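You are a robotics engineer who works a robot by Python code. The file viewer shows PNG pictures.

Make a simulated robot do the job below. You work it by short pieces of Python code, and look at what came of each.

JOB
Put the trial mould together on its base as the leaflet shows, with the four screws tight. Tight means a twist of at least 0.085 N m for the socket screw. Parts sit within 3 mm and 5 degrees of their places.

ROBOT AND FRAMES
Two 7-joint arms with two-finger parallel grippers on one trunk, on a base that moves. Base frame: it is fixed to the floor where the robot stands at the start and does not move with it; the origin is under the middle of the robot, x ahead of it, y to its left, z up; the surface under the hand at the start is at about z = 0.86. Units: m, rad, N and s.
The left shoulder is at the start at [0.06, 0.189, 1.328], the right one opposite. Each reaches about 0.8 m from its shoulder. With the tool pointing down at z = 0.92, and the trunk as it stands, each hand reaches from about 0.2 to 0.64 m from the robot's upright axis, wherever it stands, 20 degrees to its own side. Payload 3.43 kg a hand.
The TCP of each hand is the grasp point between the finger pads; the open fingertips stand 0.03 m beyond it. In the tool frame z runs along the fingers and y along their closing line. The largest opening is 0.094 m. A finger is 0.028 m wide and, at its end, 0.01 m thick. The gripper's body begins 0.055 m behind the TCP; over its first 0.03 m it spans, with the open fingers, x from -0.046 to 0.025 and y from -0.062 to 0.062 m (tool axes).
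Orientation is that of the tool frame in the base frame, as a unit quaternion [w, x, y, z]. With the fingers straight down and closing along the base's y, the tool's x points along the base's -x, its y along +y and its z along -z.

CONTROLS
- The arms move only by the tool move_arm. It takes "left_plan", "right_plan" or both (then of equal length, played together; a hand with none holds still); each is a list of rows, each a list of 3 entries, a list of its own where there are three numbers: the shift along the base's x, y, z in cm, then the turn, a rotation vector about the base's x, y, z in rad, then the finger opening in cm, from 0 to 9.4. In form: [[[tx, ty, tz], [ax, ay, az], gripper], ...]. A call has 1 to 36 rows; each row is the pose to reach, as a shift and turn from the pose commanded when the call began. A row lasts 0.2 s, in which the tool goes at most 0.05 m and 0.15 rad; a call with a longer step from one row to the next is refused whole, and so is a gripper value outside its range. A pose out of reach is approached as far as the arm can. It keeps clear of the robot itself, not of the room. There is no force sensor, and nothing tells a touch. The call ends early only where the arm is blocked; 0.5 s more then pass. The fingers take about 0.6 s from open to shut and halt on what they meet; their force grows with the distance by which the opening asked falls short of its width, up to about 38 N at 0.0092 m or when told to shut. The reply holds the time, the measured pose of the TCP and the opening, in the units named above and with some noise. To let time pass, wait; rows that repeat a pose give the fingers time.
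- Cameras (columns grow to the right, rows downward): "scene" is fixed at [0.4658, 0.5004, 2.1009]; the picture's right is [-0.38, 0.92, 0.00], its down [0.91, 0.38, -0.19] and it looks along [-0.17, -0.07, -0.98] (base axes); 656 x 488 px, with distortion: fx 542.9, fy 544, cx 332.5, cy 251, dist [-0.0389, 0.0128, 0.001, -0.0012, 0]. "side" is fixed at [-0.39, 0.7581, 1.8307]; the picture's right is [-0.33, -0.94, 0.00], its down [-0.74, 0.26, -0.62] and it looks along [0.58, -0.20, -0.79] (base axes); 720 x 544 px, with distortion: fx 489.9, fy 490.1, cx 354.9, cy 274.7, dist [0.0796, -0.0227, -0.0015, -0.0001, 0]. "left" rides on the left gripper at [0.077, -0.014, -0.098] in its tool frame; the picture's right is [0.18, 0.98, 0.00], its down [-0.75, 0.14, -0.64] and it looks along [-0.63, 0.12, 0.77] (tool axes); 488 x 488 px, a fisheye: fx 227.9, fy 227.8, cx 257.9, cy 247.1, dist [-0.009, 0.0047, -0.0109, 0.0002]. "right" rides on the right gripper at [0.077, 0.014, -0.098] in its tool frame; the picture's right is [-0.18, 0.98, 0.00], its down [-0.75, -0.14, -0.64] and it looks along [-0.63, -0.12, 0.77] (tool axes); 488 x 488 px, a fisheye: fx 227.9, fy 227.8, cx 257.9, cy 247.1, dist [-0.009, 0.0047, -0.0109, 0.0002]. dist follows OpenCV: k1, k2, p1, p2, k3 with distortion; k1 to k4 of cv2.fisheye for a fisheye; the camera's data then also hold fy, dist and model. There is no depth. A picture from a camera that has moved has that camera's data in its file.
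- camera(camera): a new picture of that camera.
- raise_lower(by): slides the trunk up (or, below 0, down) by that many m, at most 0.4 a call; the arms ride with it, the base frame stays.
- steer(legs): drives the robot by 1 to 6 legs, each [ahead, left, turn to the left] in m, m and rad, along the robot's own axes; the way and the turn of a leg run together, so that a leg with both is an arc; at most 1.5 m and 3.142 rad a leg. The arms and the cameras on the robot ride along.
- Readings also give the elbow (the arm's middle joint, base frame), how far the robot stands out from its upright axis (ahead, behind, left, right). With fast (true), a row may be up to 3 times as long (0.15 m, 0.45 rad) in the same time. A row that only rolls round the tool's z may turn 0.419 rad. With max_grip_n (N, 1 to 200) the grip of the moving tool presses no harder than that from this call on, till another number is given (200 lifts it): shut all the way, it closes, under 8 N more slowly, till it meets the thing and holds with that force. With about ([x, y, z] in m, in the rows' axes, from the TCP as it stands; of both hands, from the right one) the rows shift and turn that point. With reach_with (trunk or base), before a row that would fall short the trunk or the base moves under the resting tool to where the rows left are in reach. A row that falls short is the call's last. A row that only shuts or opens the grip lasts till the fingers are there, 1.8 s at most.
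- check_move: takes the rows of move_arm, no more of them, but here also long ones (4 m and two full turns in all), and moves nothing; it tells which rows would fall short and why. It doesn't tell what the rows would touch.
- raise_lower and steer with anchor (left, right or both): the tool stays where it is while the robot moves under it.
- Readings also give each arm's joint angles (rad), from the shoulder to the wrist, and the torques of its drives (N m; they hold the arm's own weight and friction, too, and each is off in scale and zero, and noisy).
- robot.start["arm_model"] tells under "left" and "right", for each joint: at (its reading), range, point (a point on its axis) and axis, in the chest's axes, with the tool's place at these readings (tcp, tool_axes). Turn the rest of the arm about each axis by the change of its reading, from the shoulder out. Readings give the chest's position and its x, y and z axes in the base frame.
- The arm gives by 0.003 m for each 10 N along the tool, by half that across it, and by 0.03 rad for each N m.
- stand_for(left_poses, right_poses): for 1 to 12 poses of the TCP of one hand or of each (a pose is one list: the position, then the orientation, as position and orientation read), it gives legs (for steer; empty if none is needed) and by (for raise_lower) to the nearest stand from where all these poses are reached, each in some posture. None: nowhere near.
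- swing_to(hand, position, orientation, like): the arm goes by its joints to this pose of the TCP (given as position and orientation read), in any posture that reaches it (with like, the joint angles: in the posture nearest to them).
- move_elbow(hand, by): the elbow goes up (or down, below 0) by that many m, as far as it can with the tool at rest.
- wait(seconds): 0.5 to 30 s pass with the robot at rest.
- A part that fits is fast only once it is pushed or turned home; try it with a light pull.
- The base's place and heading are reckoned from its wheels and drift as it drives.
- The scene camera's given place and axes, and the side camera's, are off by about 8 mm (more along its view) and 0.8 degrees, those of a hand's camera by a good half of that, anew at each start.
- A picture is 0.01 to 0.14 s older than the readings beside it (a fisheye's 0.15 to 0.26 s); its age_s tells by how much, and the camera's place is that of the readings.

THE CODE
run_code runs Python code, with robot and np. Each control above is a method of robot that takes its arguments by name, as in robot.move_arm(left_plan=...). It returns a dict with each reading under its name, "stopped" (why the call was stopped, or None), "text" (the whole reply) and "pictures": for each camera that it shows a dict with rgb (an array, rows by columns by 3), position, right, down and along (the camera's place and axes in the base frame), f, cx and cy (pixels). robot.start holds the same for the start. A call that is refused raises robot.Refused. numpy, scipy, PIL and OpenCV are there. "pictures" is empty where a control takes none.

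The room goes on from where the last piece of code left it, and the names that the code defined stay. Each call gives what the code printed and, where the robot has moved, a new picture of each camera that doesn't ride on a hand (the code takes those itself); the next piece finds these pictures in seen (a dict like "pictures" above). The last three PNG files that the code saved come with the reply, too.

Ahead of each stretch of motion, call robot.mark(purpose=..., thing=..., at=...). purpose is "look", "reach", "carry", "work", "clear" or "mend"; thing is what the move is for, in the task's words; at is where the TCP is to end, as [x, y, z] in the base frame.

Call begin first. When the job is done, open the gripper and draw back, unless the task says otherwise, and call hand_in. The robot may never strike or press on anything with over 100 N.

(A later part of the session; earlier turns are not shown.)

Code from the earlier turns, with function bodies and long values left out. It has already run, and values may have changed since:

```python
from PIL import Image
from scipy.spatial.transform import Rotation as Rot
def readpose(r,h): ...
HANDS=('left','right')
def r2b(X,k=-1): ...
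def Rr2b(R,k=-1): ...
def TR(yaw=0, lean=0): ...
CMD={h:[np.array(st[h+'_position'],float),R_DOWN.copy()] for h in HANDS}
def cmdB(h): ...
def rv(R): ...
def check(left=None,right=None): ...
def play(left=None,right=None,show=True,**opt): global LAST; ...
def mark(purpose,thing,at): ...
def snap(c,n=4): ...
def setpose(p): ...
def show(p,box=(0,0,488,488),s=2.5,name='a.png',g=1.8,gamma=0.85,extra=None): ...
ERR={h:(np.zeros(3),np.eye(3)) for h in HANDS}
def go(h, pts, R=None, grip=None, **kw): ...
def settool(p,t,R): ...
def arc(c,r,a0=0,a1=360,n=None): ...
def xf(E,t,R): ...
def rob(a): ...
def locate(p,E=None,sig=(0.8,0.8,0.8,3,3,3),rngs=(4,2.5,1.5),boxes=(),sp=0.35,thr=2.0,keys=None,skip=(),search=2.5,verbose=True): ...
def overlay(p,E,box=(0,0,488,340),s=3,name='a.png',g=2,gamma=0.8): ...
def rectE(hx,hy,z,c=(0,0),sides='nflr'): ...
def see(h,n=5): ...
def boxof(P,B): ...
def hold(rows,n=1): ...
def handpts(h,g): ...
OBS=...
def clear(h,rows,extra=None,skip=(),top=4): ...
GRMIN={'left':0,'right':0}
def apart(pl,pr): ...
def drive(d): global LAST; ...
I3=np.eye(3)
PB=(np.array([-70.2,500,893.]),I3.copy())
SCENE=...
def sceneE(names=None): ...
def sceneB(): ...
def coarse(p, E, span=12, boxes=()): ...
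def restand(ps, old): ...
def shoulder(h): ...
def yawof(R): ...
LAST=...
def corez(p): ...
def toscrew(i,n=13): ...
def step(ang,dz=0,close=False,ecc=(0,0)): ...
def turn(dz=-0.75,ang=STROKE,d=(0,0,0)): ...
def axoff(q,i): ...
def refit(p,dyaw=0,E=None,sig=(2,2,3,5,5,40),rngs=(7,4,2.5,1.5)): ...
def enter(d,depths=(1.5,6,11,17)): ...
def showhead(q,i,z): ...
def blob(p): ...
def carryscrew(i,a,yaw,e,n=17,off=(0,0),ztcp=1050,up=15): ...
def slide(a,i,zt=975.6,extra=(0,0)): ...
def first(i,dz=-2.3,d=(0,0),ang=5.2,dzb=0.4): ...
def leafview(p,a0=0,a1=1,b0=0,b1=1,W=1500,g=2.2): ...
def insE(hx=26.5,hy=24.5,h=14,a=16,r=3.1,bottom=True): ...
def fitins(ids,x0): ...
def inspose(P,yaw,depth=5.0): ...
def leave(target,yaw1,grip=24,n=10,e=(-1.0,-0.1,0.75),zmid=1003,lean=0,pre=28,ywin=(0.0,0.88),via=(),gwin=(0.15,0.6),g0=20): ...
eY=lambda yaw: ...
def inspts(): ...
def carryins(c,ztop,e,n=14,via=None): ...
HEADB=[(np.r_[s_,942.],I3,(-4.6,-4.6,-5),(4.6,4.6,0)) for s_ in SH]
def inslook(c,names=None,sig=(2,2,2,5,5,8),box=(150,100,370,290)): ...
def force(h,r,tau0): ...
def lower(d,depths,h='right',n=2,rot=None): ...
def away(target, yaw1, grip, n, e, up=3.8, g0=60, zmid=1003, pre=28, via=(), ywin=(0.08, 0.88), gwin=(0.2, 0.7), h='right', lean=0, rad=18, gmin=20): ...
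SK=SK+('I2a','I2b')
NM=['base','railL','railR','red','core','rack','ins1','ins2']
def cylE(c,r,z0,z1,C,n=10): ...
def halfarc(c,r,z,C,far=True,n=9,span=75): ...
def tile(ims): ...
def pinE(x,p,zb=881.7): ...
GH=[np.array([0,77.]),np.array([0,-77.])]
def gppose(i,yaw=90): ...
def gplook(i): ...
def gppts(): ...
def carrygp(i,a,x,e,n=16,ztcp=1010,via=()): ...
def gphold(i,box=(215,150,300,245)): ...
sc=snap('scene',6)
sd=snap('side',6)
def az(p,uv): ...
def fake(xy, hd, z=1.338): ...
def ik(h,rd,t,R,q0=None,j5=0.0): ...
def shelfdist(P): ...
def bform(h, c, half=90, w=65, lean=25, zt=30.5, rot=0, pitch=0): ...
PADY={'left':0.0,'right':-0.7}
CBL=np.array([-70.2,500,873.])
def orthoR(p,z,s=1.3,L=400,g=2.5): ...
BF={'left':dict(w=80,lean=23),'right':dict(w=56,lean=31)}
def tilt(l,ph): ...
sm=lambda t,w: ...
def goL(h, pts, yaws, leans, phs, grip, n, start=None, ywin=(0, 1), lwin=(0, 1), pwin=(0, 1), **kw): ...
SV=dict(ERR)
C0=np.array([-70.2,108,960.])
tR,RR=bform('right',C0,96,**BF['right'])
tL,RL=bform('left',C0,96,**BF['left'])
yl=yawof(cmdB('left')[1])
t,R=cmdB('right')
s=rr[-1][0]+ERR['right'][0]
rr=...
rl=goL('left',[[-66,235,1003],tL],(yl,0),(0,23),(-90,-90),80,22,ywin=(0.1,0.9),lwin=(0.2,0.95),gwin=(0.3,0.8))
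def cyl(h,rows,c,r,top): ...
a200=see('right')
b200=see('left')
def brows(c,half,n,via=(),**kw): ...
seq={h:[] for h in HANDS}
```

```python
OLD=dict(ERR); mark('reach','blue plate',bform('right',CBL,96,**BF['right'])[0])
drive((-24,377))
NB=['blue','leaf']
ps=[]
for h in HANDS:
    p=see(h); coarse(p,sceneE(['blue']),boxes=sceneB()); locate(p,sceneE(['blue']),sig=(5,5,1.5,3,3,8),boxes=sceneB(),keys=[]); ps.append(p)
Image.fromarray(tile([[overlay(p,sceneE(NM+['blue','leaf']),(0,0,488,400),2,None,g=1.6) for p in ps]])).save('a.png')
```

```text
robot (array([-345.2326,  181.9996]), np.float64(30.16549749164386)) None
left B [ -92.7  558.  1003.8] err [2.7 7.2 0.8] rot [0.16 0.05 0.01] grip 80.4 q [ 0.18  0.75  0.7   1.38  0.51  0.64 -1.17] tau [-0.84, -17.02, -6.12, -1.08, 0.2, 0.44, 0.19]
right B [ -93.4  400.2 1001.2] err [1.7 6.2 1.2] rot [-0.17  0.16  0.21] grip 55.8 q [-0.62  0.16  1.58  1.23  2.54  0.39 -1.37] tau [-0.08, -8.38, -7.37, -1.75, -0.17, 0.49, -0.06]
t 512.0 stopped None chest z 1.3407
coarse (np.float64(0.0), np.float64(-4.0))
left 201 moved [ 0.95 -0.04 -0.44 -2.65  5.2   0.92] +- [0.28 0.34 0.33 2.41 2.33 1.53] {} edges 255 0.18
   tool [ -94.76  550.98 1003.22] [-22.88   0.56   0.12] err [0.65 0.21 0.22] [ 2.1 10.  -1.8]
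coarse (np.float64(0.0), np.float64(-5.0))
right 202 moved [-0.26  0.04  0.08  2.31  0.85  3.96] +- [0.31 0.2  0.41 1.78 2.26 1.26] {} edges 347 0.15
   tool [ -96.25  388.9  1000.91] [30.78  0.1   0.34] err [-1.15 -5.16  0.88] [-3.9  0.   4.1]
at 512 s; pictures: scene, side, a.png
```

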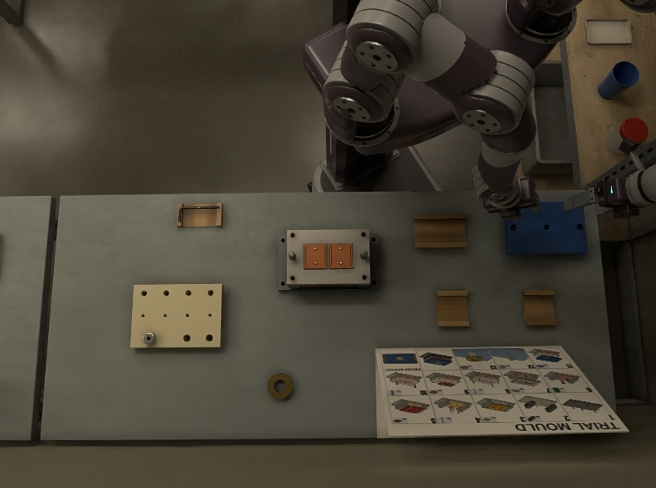

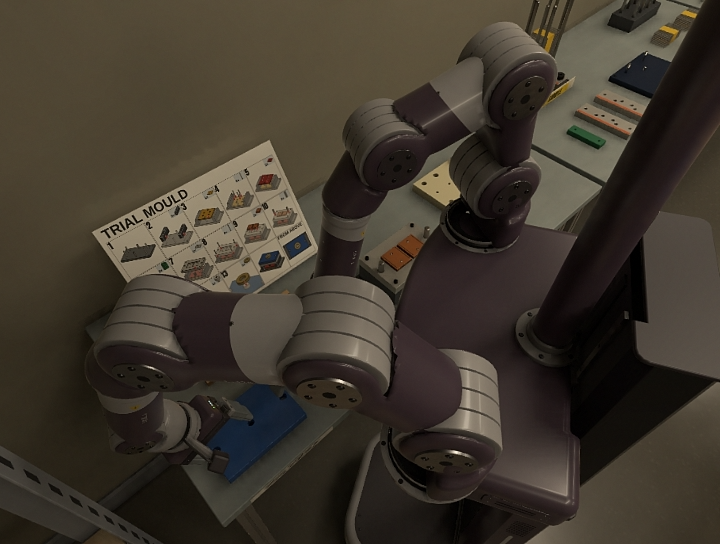

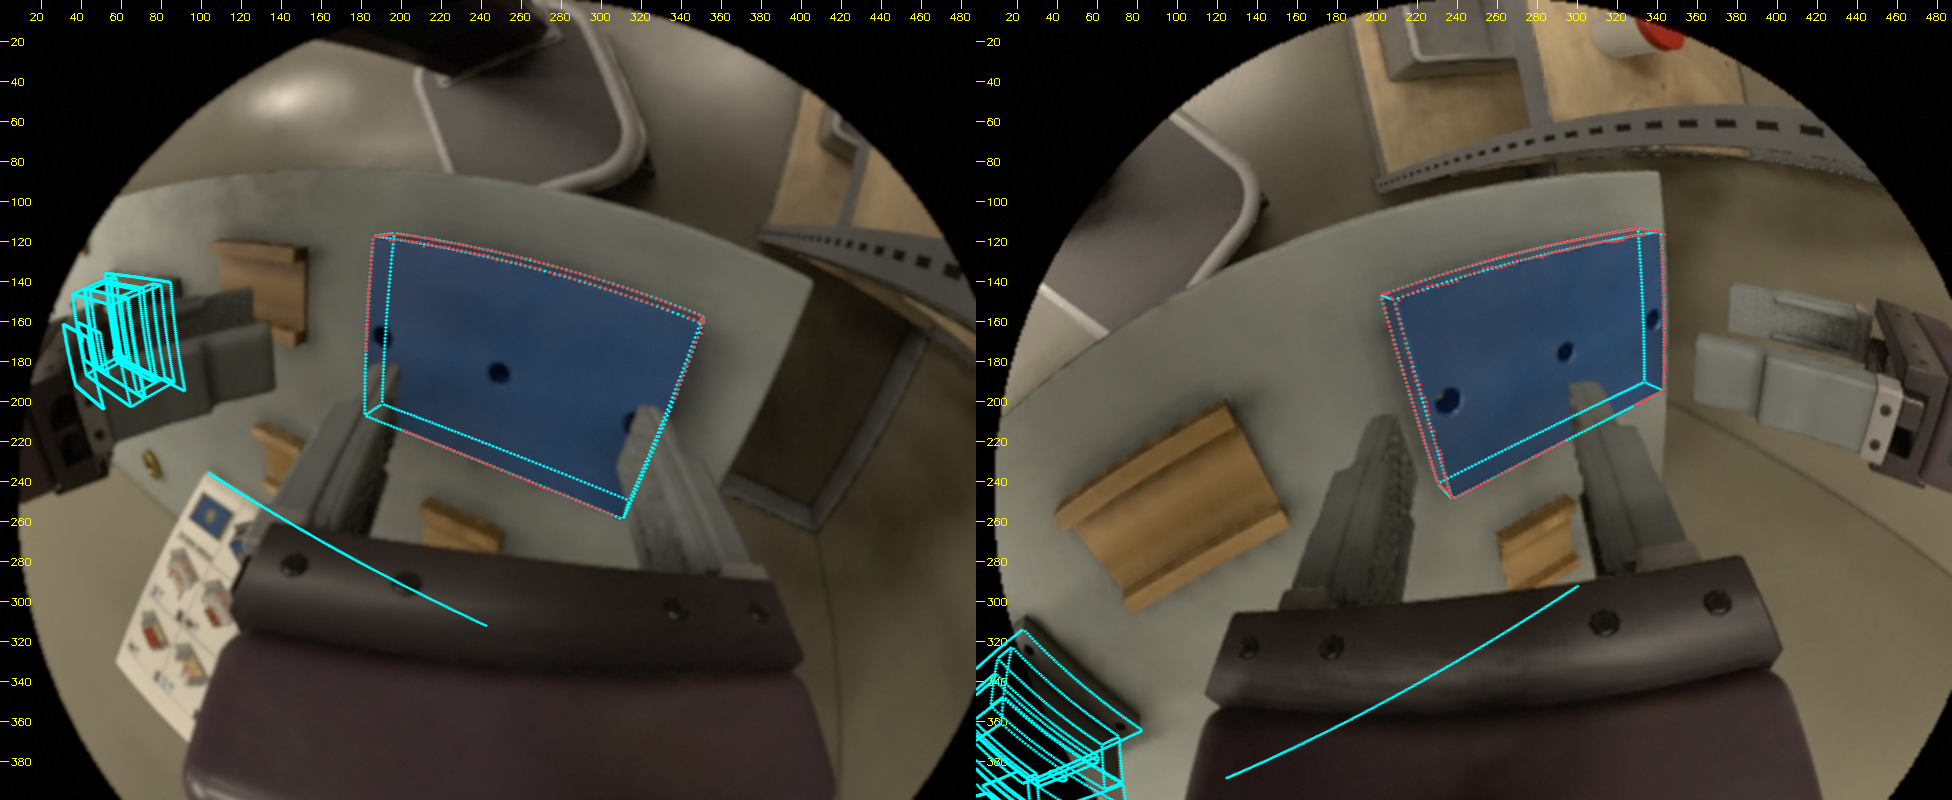

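```python
restand(ps,OLD)
for h in HANDS: print(np.round(1000*rv(ERR[h][1]),1))
OBS['blue']=([-130.2,410,873],[-10.2,590,893])
B1=brows(CBL,94.5,9,via=[CBL+[0,0,42]],rad=20)
for h in HANDS: GRMIN[h]=0; clear(h,B1[h],top=3)
apart(B1['left'],B1['right']); check(left=B1['left'],right=B1['right'])
def bpad(p,zt=30.5): t,R=p['tool']; h=p['cam']; return t+R@[0,(1 if h=='left' else -1)*p['grip']/2+PADY[h],zt]
def bnear(p): t,R=p['tool']; h=p['cam']; return t+R@[0,-(1 if h=='left' else -1)*p['grip']/2+PADY[h],34.5]
```

```text
restand 0.14 [[ 0.9 -4.  -0.4]
 [-0.3 -5.   0.1]] {'left': array([0.5, 4.7, 0.2]), 'right': array([-1.7, -0.7,  0.9])} (array([-344.1784,  176.8926]), np.float64(30.305177103981173))
[ 2.1 10.  -4.3]
[-3.9  0.   1.7]
left 9 rows; nearest: [('blue', (2.6, 5)), ('table', (7.2, 8)), ('riserY', (222.1, 8))]
right 9 rows; nearest: [('blue', (1.9, 7)), ('table', (6.5, 8)), ('riserY', (119.4, 8))]
hands apart 39.0 8
every row is in reach
at 512 s; pictures: scene, side
```

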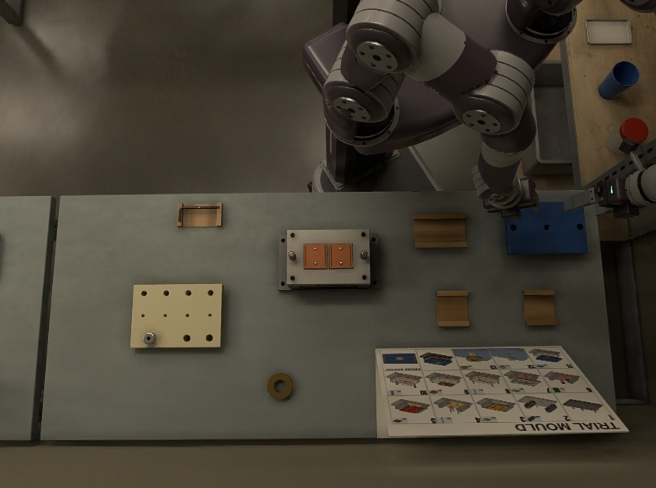

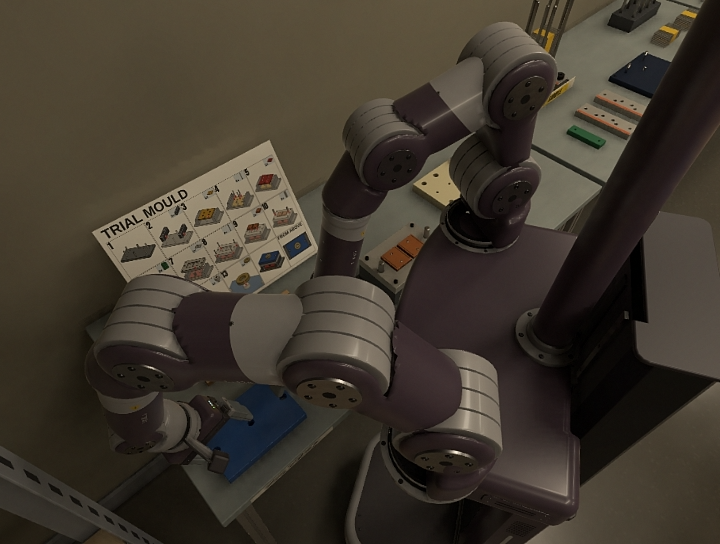

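```python
B1=brows(CBL,96.5,9,via=[CBL+[0,0,42]],rad=20)
r=play(left=hold(B1['left']),right=hold(B1['right']))
def blook(P,E=None,boxes=None,sig=(2,2,1.5,4,4,5),box=(60,90,430,330)):
    ps=[]
    for h in HANDS:
        p=see(h); locate(p,xf(SCENE['blue'][1],*P) if E is None else E,sig=sig,boxes=[boxof(P,SCENE['blue'][2])] if boxes is None else boxes,keys=[]); ps.append(p)
        print('   pad',bpad(p).round(1),'near tip',bnear(p).round(1))
    return ps
ps=blook(PB)
Image.fromarray(tile([[overlay(p,np.vstack([sceneE(['blue']),[[*bpad(p)+p['tool'][1]@[x_,0,0],0,0,1] for x_ in(-14,0,14)]]),(60,60,430,330),2.6,None,g=1.9) for p in ps]])).save('a.png')
```

```text
STOPPED time_s: 514.0
left_position: [-0.0052, 0.9111, 0.9412]
left_orientation: [0.041, -0.2, 0.959, -0.196]
left_gripper_width: 0.0804
left_joint angles: [0.187, 1.049, 0.62, 1.121, 0.492, 0.684, -1.147]
left_joint torques: [0.44, -17.53, -6.33, -1.76, 0.02, 0.6, 0.2]
left_elbow: [-0.0922, 0.8705, 1.372]
right_position: [0.0583, 0.7699, 0.9385]
right_orientation: [-0.056, -0.199, 0.943, 0.26]
right_gripper_width: 0.0558
right_joint angles: [-0.579, 0.564, 1.457, 0.962, 2.501, 0.405, -1.384]
right_joint torques: [-0.18, -10.22, -7.37, -2.01, -0.19, 0.54, 0.03]
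right_elbow: [0.0954, 0.5909, 1.3766]
left joints allow a turn about the tool's z of: [1.92, -4.189]
right joints allow a turn about the tool's z of: [4.538, -1.745]
trunk travel left (down, up): [-0.915, 0.075]
robot x, y, heading: [-0.1021, 0.4416, 0.935]
stands out: [0.529, 0.25, 0.326, 0.279]
chest position: [-0.1044, 0.4475, 1.3427]
chest axes: [[0.5947, 0.8039, -0.0014], [-0.8039, 0.5947, -0.0008], [0.0002, 0.0016, 1.0]]
stopped in row 8 (right hand): the arm was blocked; the commanded pose is now the measured one
left B [-69.7 569.8 941.2] err [ 1.   2.9 24.7] rot [0.01 0.56 0.05] grip 80.4 q [ 0.19  1.05  0.62  1.12  0.49  0.68 -1.15] tau [0.44, -17.53, -6.33, -1.76, 0.02, 0.6, 0.2]
right B [-67.1 415.  938.5] err [ 1.4  1.9 25.5] rot [-0.37  0.12  0.7 ] grip 55.8 q [-0.58  0.56  1.46  0.96  2.5   0.4  -1.38] tau [-0.18, -10.22, -7.37, -2.01, -0.19, 0.54, 0.03]
t 514.0 stopped stopped in row 8 (right hand): the arm was blocked; the commanded pose is now the measured one chest z 1.3427
left 203 moved [ 1.55 -1.76 -2.81  1.57  2.14 -6.15] +- [0.14 0.12 0.48 3.04 3.04 1.23] {} edges 178 0.38
   tool [-68.65 569.84 913.89] [-22.91   0.19  -0.32] err [ 2.05  2.95 -2.59] [  3.7  12.1 -10.4]
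   pad [-68.6 595.  870.1] near tip [-69.  519.4 897.8]
right 204 moved [ 0.02  0.1  -2.4  -7.31 -0.12  4.1 ] +- [0.16 0.36 0.34 1.99 3.68 1.61] {} edges 120 0.22
   tool [-70.18 412.49 911.52] [30.58  0.06  0.23] err [-1.67 -0.57 -1.52] [-11.2  -0.1   5.8]
   pad [-70.1 403.4 870.7] near tip [-70.3 453.5 895.7]
at 514 s; pictures: scene, side, a.png
```

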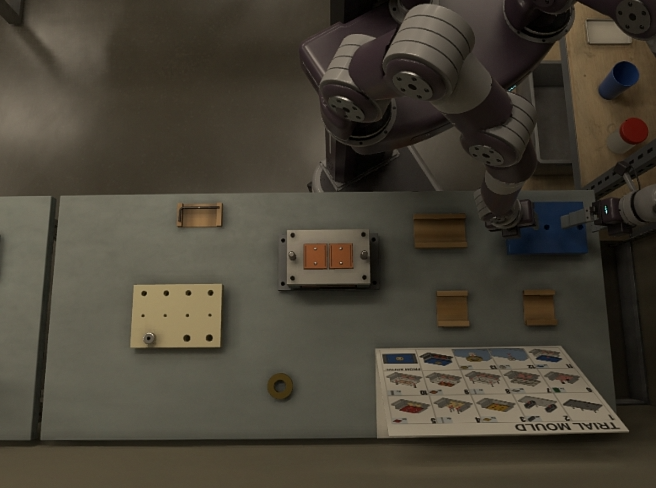

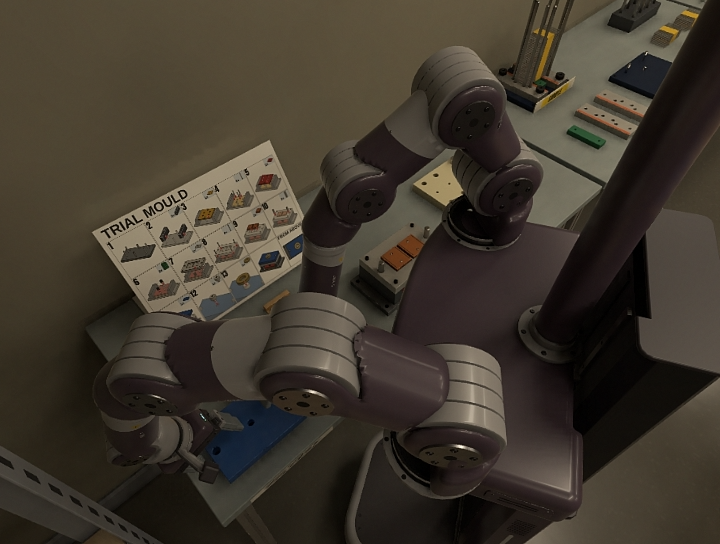

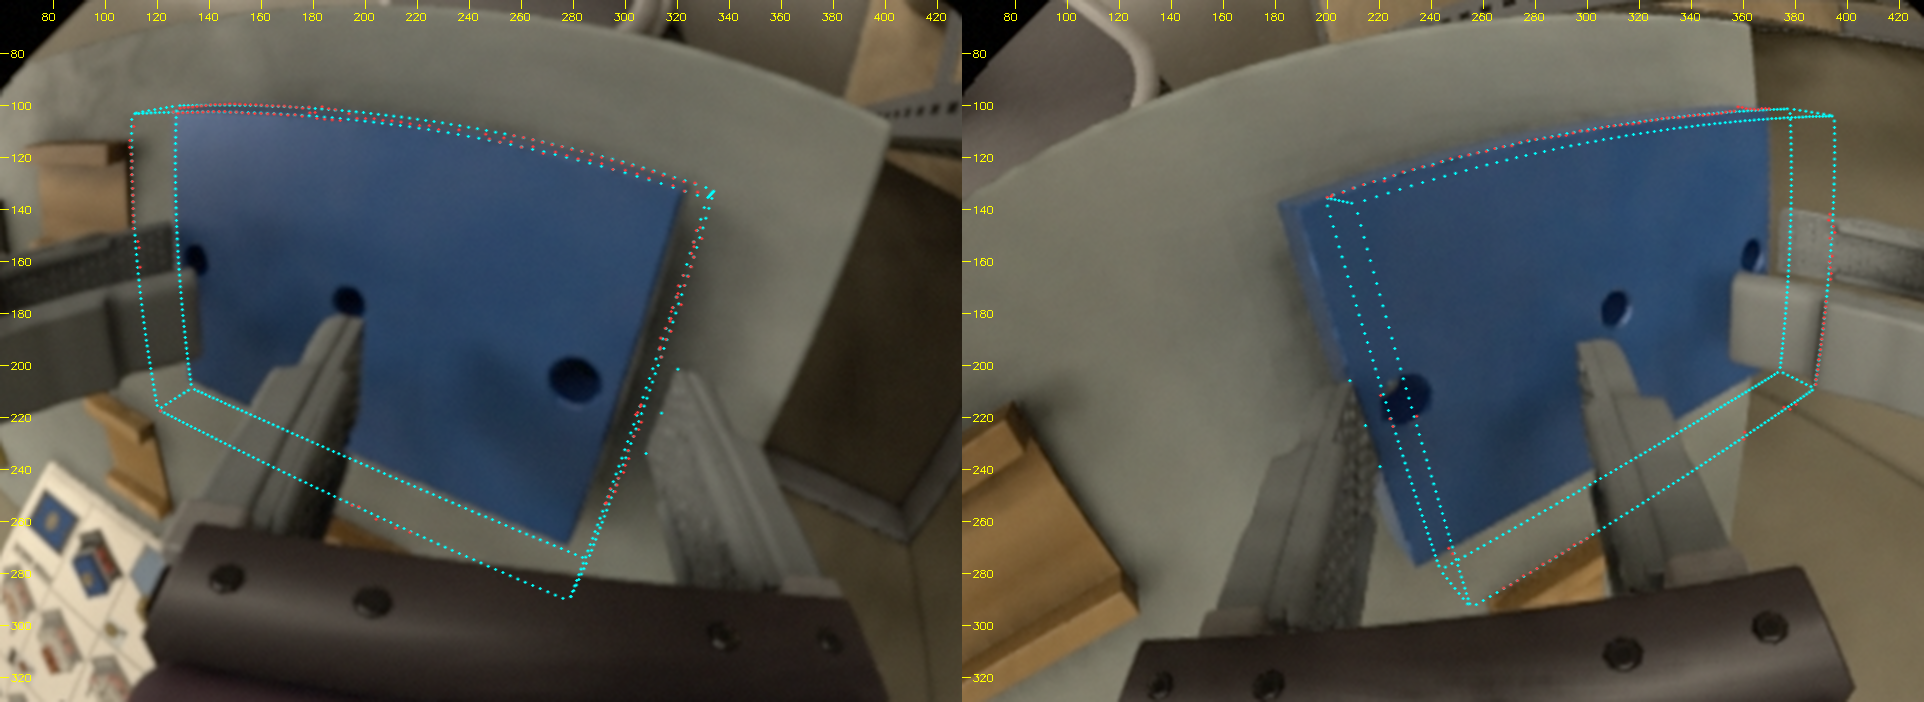

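```python
for h in HANDS: CMD[h]=list(readpose(LAST,h))
ERR['left']=(np.array([-0.5,1.8,-0.3]),I3); ERR['right']=(np.array([-3.1,-2.6,0.]),I3)
ps=blook(PB,sig=(3,3,2,5,5,8))
sc2=snap('scene',6); setpose(sc2); sd2=snap('side',6); setpose(sd2)
Image.fromarray(tile([[overlay(p,np.vstack([sceneE(['blue']),[[*bpad(p)+p['tool'][1]@[x_,0,0],0,0,1] for x_ in(-14,0,14)]]),(60,60,430,330),2.6,None,g=1.9) for p in ps]])).save('a.png')
Image.fromarray(tile([[show(sc,(470,170,630,280),6,None,g=2.2),show(sc2,(470,170,630,280),6,None,g=2.2)],[show(sd,(170,350,330,500),5,None,g=2.2),show(sd2,(170,350,330,500),5,None,g=2.2)]])).save('b.png')
for t_,R_,g in B1['right']: print((t_+[-1.7,-0.7,0.9]).round(1))
```

```text
left 205 moved [-1.12 -0.46 -1.69 -2.06  5.62 -8.12] +- [0.2  0.18 0.34 2.59 3.82 1.31] {} edges 225 0.34
   tool [-71.27 571.15 939.21] [-23.22   0.34  -0.1 ] err [-1.62  1.34 -1.99] [-2.1  5.6 -8.1]
   pad [-71.4 596.1 895.3] near tip [-71.5 520.6 923.4]
right 206 moved [-0.63  0.05 -0.14 12.98  2.43 -0.81] +- [0.16 0.2  0.33 2.24 2.95 1.17] {} edges 259 0.28
   tool [-70.82 412.45 938.36] [31.6   0.4   0.47] err [-3.73 -2.55 -0.14] [13.   2.4 -0.8]
   pad [-70.9 404.1 897.4] near tip [-71.3 453.7 923.2]
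[-95.4 389.6 999.5]
[-91.3 393.3 992.4]
[-84.6 399.4 980.7]
[-77.7 405.6 968.4]
[-73.1 409.7 954.3]
[-70.9 411.7 939.2]
[-70.2 412.3 924.5]
[-70.2 412.4 915.6]
[-70.2 412.4 913.9]
at 514 s; pictures: a.png, b.png
```

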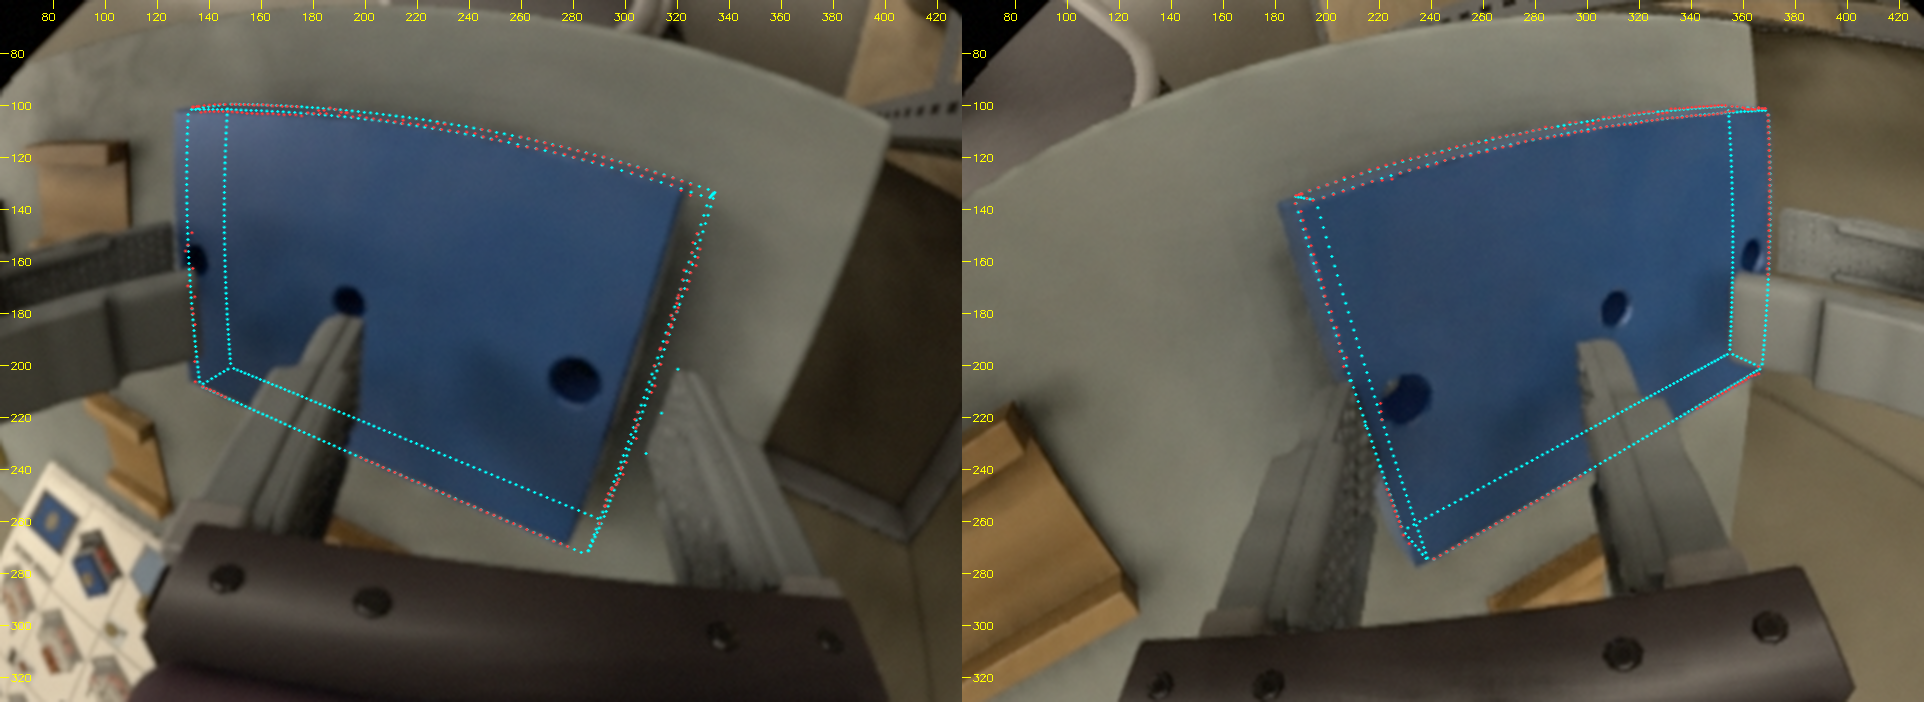

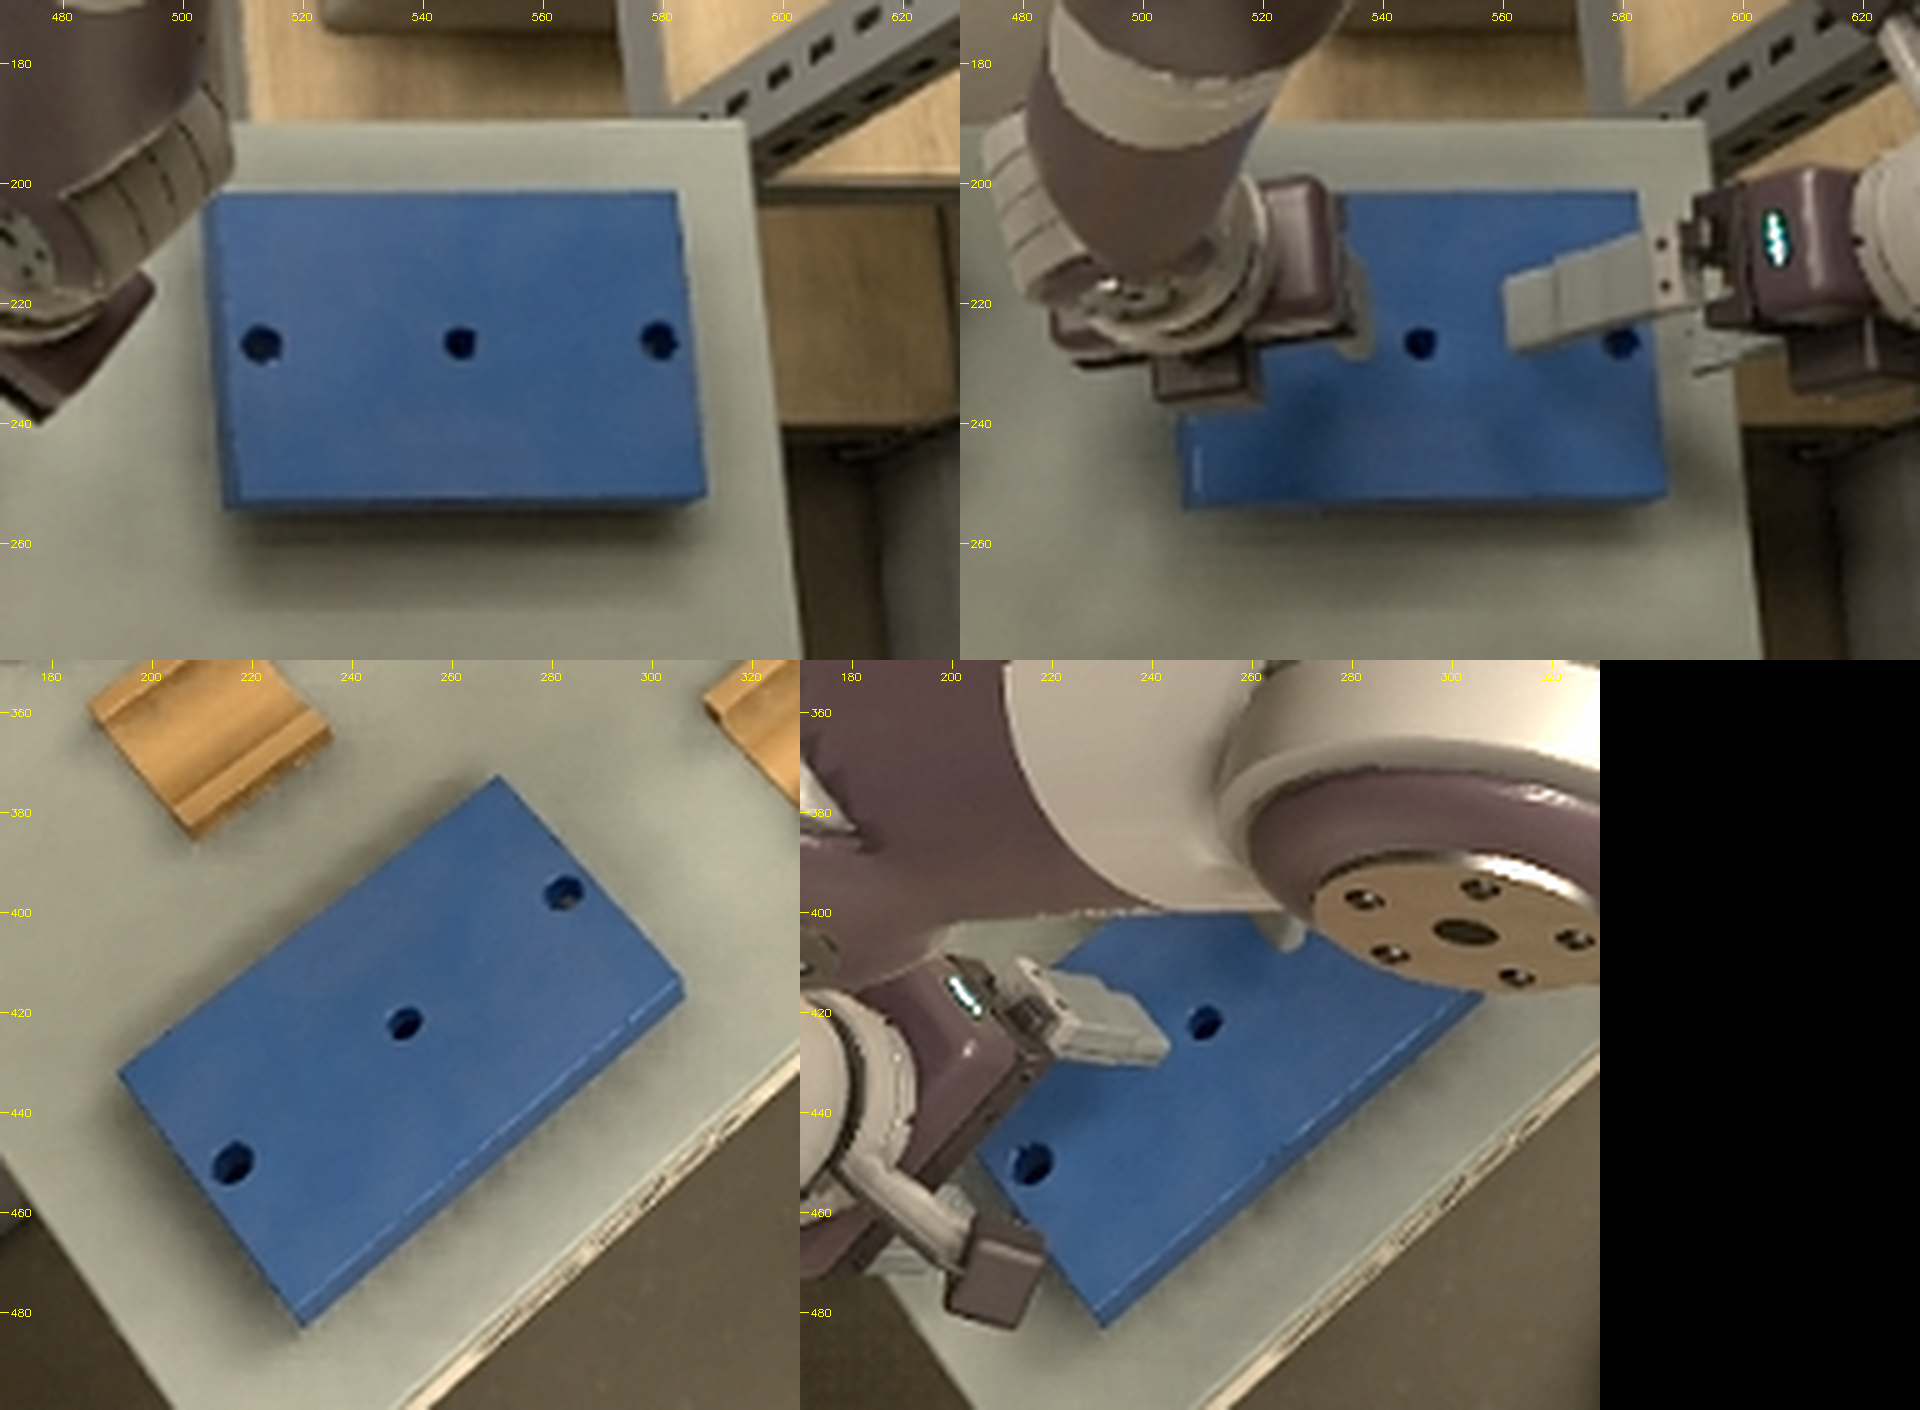

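```python
ERR['left']=(np.array([-0.5,9,-0.5]),I3); ERR['right']=(np.array([-3.1,6,0.]),I3)
EB=np.vstack([SCENE['blue'][1],arc((0,77,0),7.3,n=16),arc((0,-77,0),7.3,n=16),arc((0,0,0),6.5,n=14)])
ps=[]
for h in HANDS:
    p=see(h); coarse(p,xf(SCENE['blue'][1],*PB),span=8,boxes=sceneB()); locate(p,xf(SCENE['blue'][1],*PB),sig=(3,3,1.5,4,4,6),boxes=sceneB(),keys=[]); ps.append(p); print('   pad',bpad(p).round(1),'near tip',bnear(p).round(1))
Image.fromarray(tile([[overlay(p,np.vstack([xf(EB,*PB),[[*bpad(p)+p['tool'][1]@[x_,0,0],0,0,1] for x_ in(-14,0,14)]]),(110,85,390,290),3.5,None,g=2.4) for p in ps]])).save('a.png')
```

```text
coarse (np.float64(-3.0), np.float64(0.0))
left 209 moved [  1.55  -0.51  -1.81  -2.67  -1.26 -10.05] +- [0.17 0.12 0.28 1.93 2.66 1.09] {} edges 302 0.44
   tool [-71.6  578.3  938.89] [-23.26  -0.03  -0.29] err [-1.95  8.49 -2.31] [ -2.7  -1.3 -10.1]
   pad [-71.4 603.2 895. ] near tip [-71.8 527.7 923.1]
coarse (np.float64(-1.0), np.float64(-3.0))
right 210 moved [-0.07  0.25 -0.32 -1.85 -5.4  -5.5 ] +- [0.13 0.11 0.28 1.79 2.32 0.99] {} edges 285 0.16
   tool [-71.26 418.25 938.18] [30.75 -0.11  0.33] err [-4.17  3.25 -0.32] [-1.9 -5.4 -5.5]
   pad [-71.1 409.3 897.3] near tip [-71.4 459.3 922.4]
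at 514 s; pictures: a.png
```

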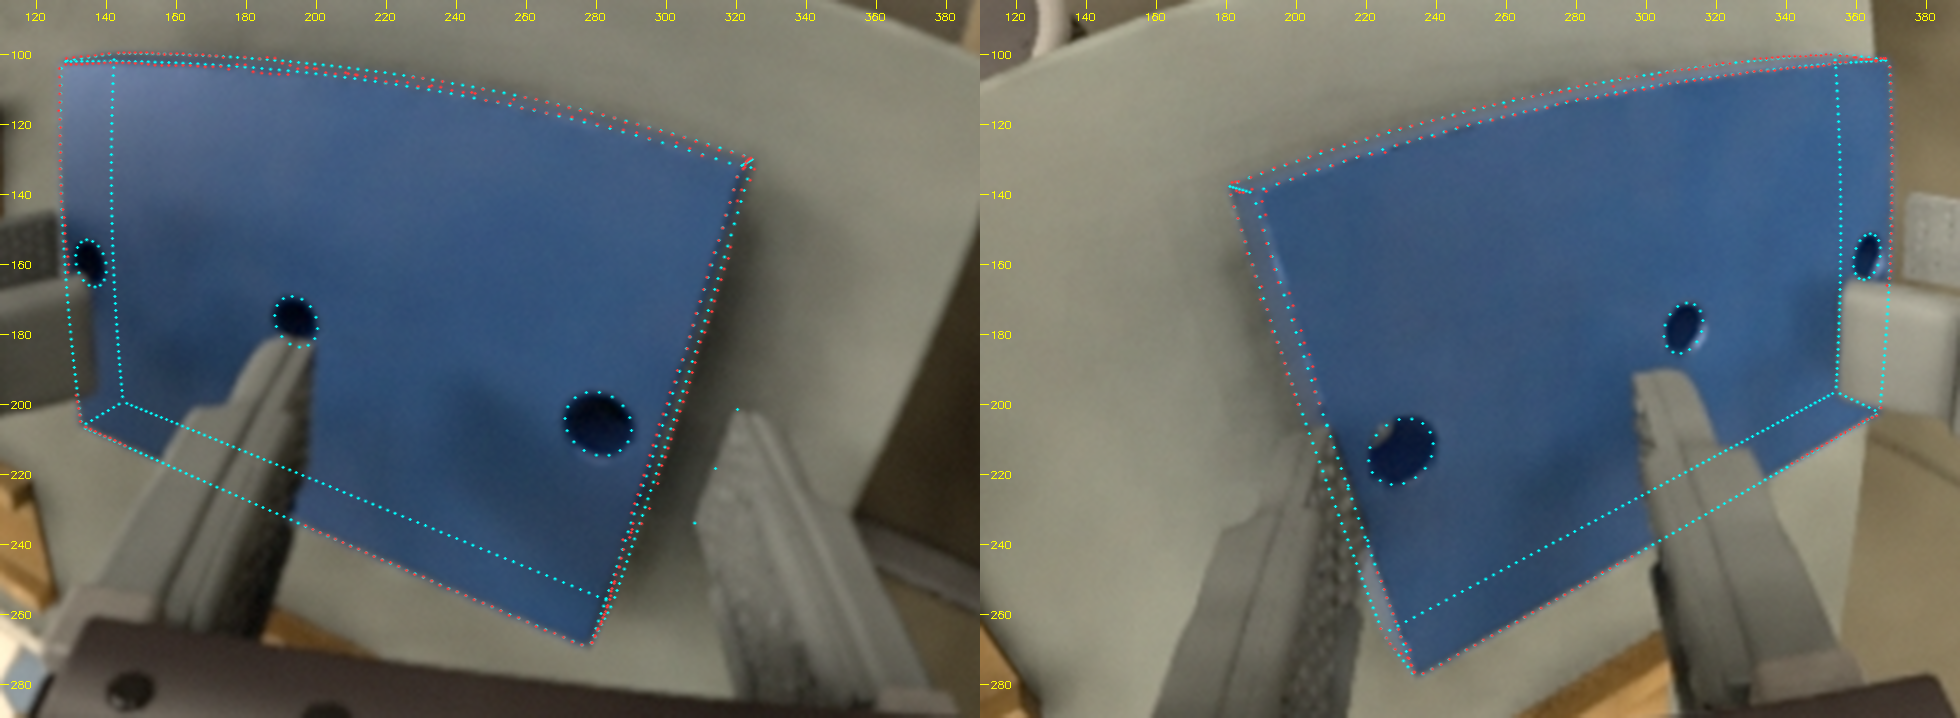

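```python
EBT=np.vstack([rectE(60,90,0),arc((0,77,0),7.2,n=16),arc((0,-77,0),7.2,n=16),arc((0,0,0),6.0,n=14)])
for p in ps:
    locate(p,xf(EBT,*PB),sig=(2,2,1.5,4,4,6),rngs=(2.5,1.5,1.2),boxes=sceneB(),keys=[]); print('   pad',bpad(p).round(1),'near tip',bnear(p).round(1))
B1={}
for h in HANDS:
    t,R=bform(h,CBL,96,**BF[h]); s=cmdB(h)[0]+ERR[h][0]
    r1=go(h,[[t[0],t[1],s[2]+0.7]],R,BF[h]['w'],n=2,ease=False); B1[h]=r1+go(h,[t],R,BF[h]['w'],n=4,start=r1[-1]); clear(h,B1[h][1:],top=2)
check(left=B1['left'],right=B1['right'])
```

```text
left 209 moved [ 0.43  0.01 -0.61 -3.46 -1.86 -5.78] +- [0.18 0.12 0.31 2.1  2.7  1.39] {} edges 216 0.32
   tool [-71.17 578.31 938.28] [-23.46  -0.07  -0.64] err [-1.52  8.5  -2.92] [ -6.1  -3.1 -15.8]
   pad [-70.8 603.  894.3] near tip [-71.7 527.7 922.6]
right 210 moved [-0.14  0.09  0.22 -1.68 -0.1  -1.22] +- [0.15 0.12 0.3  1.8  2.43 1.28] {} edges 212 0.15
   tool [-71.4  418.34 938.41] [30.65 -0.13  0.26] err [-4.31  3.34 -0.09] [-3.5 -5.5 -6.7]
   pad [-71.2 409.3 897.6] near tip [-71.5 459.3 922.6]
left 5 rows; nearest: [('blue', (4.4, 0)), ('table', (7.2, 4))]
right 5 rows; nearest: [('blue', (1.6, 0)), ('table', (6.5, 4))]
every row is in reach
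at 514 s; pictures: scene, side
```

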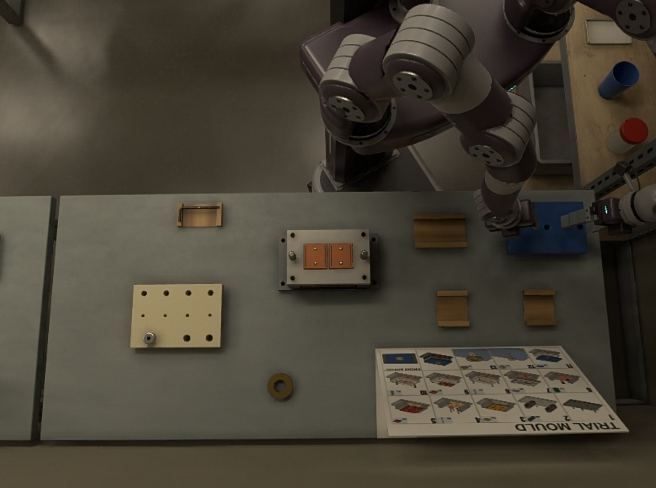

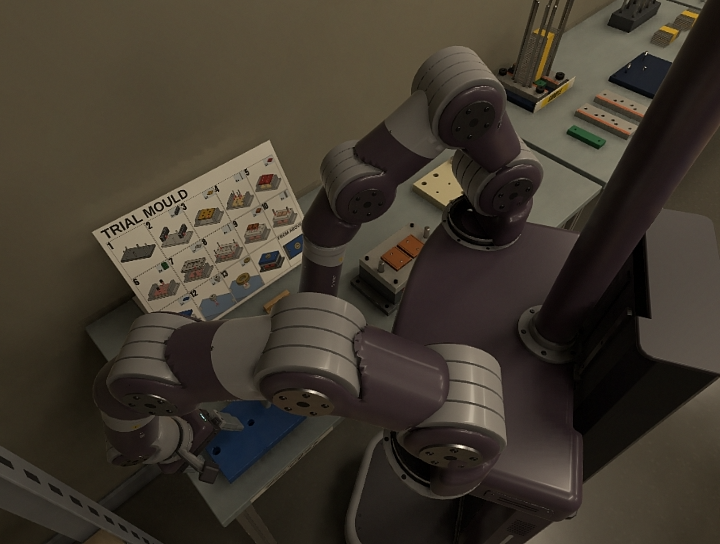

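```python
mark('mend','blue plate',bform('right',CBL,96,**BF['right'])[0])
r=play(left=hold(B1['left'],2),right=hold(B1['right'],2))
def blook(P,sig=(2,2,1.5,4,4,6),box=(90,75,410,310)):
    ps=[]
    for h in HANDS:
        p=see(h); locate(p,xf(EBT,*P),sig=sig,boxes=[boxof(P,SCENE['blue'][2])],keys=[]); ps.append(p); print('   pad',bpad(p).round(1),'near tip',bnear(p).round(1))
    Image.fromarray(tile([[overlay(p,np.vstack([xf(EB,*P),[[*bpad(p)+p['tool'][1]@[x_,0,0],0,0,1] for x_ in(-14,0,14)]]),box,3,None,g=2.4) for p in ps]])).save('a.png'); return ps
ps=blook(PB)
```

```text
left B [-67.8 562.  918.9] err [ 0.9 -0.6 -0.7] rot [-0.13 -0.28 -0.13] grip 80.4 q [ 0.17  1.11  0.62  1.08  0.52  0.65 -1.15] tau [0.49, -18.54, -6.03, -1.35, 0.1, 0.46, 0.14]
right B [-64.8 408.9 914.3] err [ 1.1 -0.6  0.3] rot [-0.23 -0.19  0.1 ] grip 55.8 q [-0.56  0.67  1.46  0.88  2.52  0.43 -1.41] tau [-0.9, -10.16, -6.43, -2.3, -0.09, 0.47, -0.06]
t 515.9 stopped None chest z 1.3427
left 211 moved [-1.14 -0.52  0.9   1.38 -2.11  0.44] +- [0.11 0.09 0.31 2.09 2.47 1.23] {} edges 190 0.23
   tool [-71.34 570.57 917.61] [-22.92  -0.12   0.  ] err [-2.66  7.98 -2.02] [ -4.7  -5.2 -15.4]
   pad [-71.3 595.7 873.9] near tip [-71.3 520.1 901.5]
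right 212 moved [ 0.77 -0.05  0.66 -2.92 -1.94  4.74] +- [0.12 0.11 0.27 1.44 2.12 1.09] {} edges 253 0.15
   tool [-69.43 412.84 914.58] [30.83 -0.04  0.29] err [-3.54  3.28  0.56] [-6.4 -7.5 -2. ]
   pad [-69.3 403.9 873.7] near tip [-69.6 453.9 898.9]
at 516 s; pictures: scene, side, a.png
```

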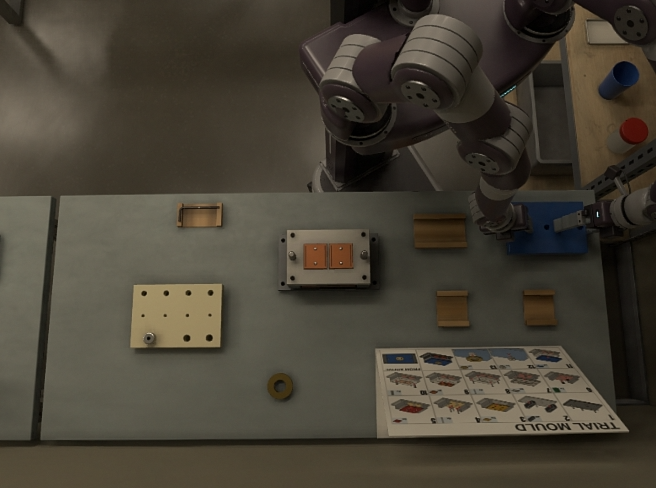

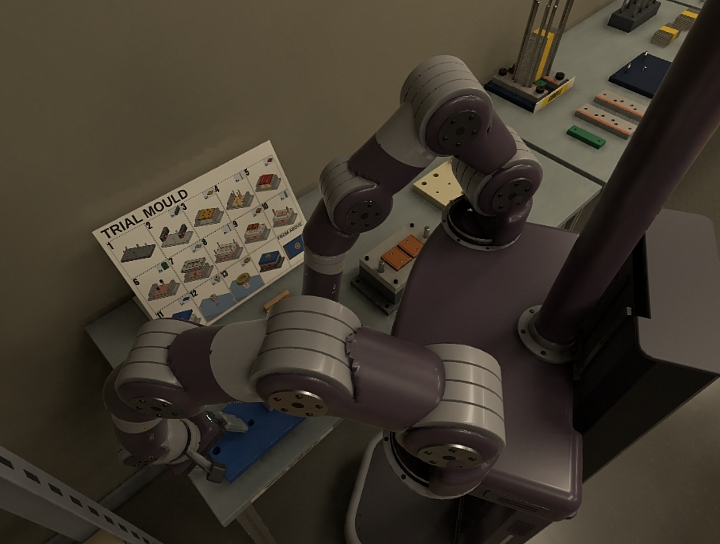

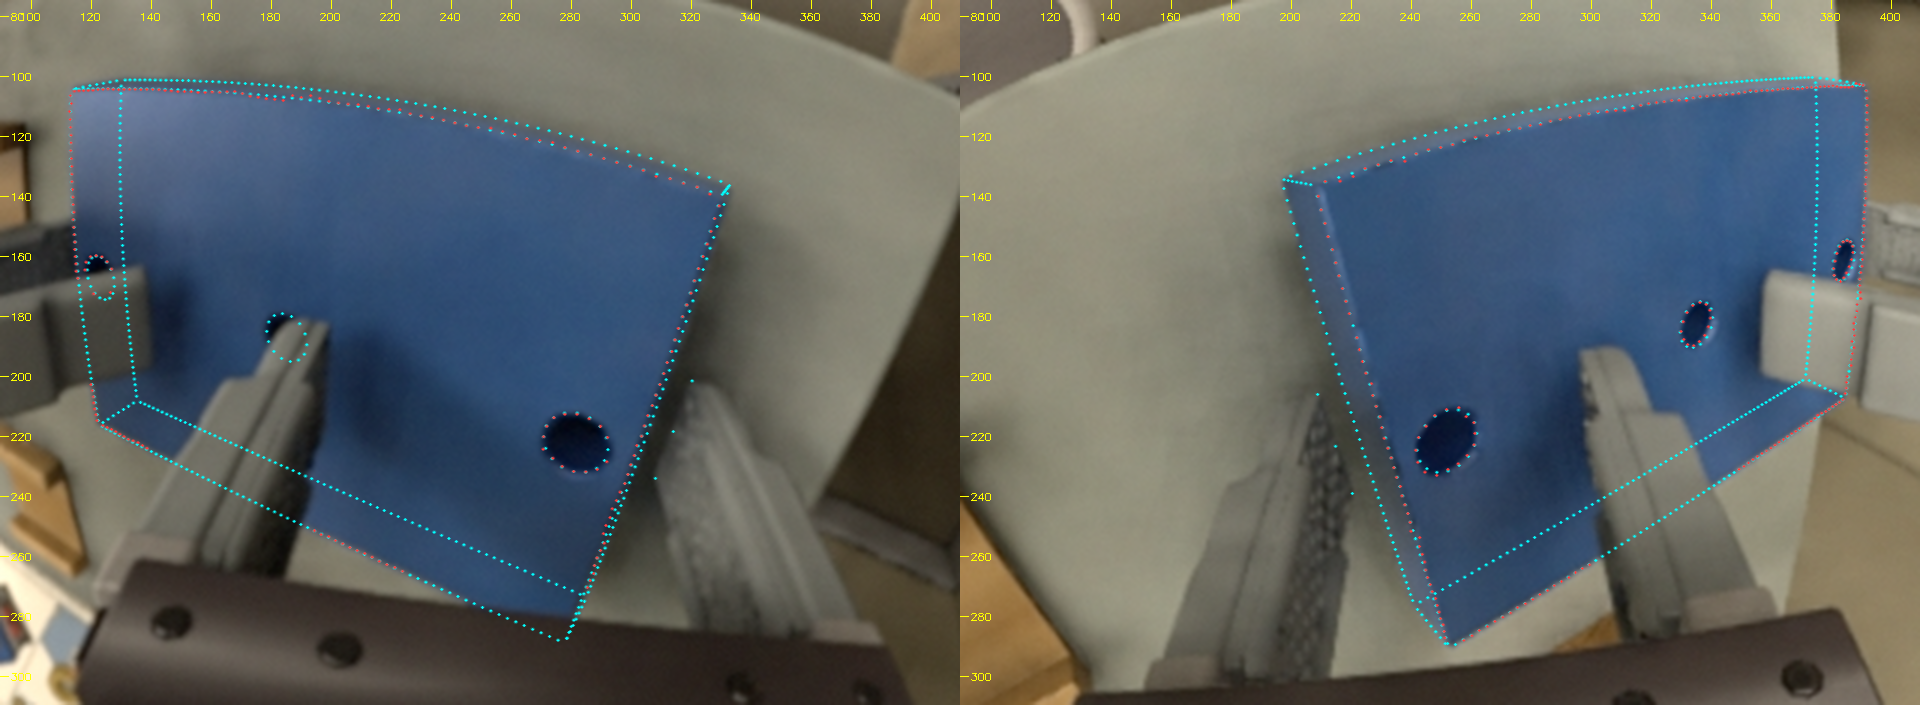

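```python
TAU={h:np.array(LAST[h+'_joint torques']) for h in HANDS}; DZ={'left':-0.7,'right':-0.4}
def brow(h,c,half): t,R=bform(h,np.array(c,float)+[0,0,DZ[h]],half,**BF[h]); e,Re=ERR[h]; return (t-e,Re.T@R,BF[h]['w'])
FREE={h:(ERR[h][0].copy(),ERR[h][1].copy()) for h in HANDS}
S2={h:[brow(h,CBL+[0,0,z],hf) for hf,z in((92.5,0),(89.5,0),(86,0),(82.5,0),(79.5,0),(79,0),(79,2.5),(79,6),(79,10),(79,12))] for h in HANDS}
check(left=S2['left'],right=S2['right'])
mark('carry','blue plate',bform('right',np.array([0,0,937.]),90,**BF['right'])[0])
r=play(left=hold(S2['left'],2),right=hold(S2['right'],2))
for h in HANDS: print(h,force(h,r,TAU[h]))
def bheld(P0,sig=(3,3,3,15,15,15)):
    # the plate as each hand sees it, in the hand's frame
    out={}
    for h in HANDS:
        p=see(h); t,R=readpose(LAST,h); settool(p,r2b(t)+RD[h][0],RD[h][1]@Rr2b(R)); out[h]=p
    return out
RD={h:(p['tool'][0]-r2b(p['read'][0]),p['tool'][1]@Rr2b(p['read'][1]).T) for h,p in zip(HANDS,ps)}
pp=bheld(None); P0=(PB[0]+[0,0,12],I3)
Image.fromarray(tile([[overlay(p,np.vstack([xf(EB,*P0),[[*bpad(p)+p['tool'][1]@[x_,0,0],0,0,1] for x_ in(-14,0,14)]]),(90,75,410,310),3,None,g=2.4) for p in pp.values()]])).save('a.png')
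for p in pp.values(): print(bpad(p).round(1),bnear(p).round(1))
```

```text
every row is in reach
left B [-65.5 554.  928.9] err [ 2.1  7.8 -1.1] rot [ 1.34 -0.56 -0.13] grip 82.9 q [ 0.14  1.04  0.65  1.14  0.53  0.6  -1.14] tau [-6.84, -13.89, -2.58, 1.96, 2.24, 6.03, 0.38]
right B [-67.2 417.  921. ] err [-0.5 -9.6 -4. ] rot [-1.77  0.4  -0.25] grip 58.4 q [-0.59  0.65  1.43  0.91  2.49  0.38 -1.35] tau [-3.64, -19.67, -18.5, -10.46, 0.05, 4.82, -0.07]
t 518.4 stopped None chest z 1.343
left [  5.5 -21.9   0.9]
right [-0.8 20.   6.2]
[-68.8 589.9 884. ] [-68.9 511.3 910.7]
[-72.3 409.9 880. ] [-71.7 462.7 905.3]
at 518 s; pictures: scene, side, a.png
```

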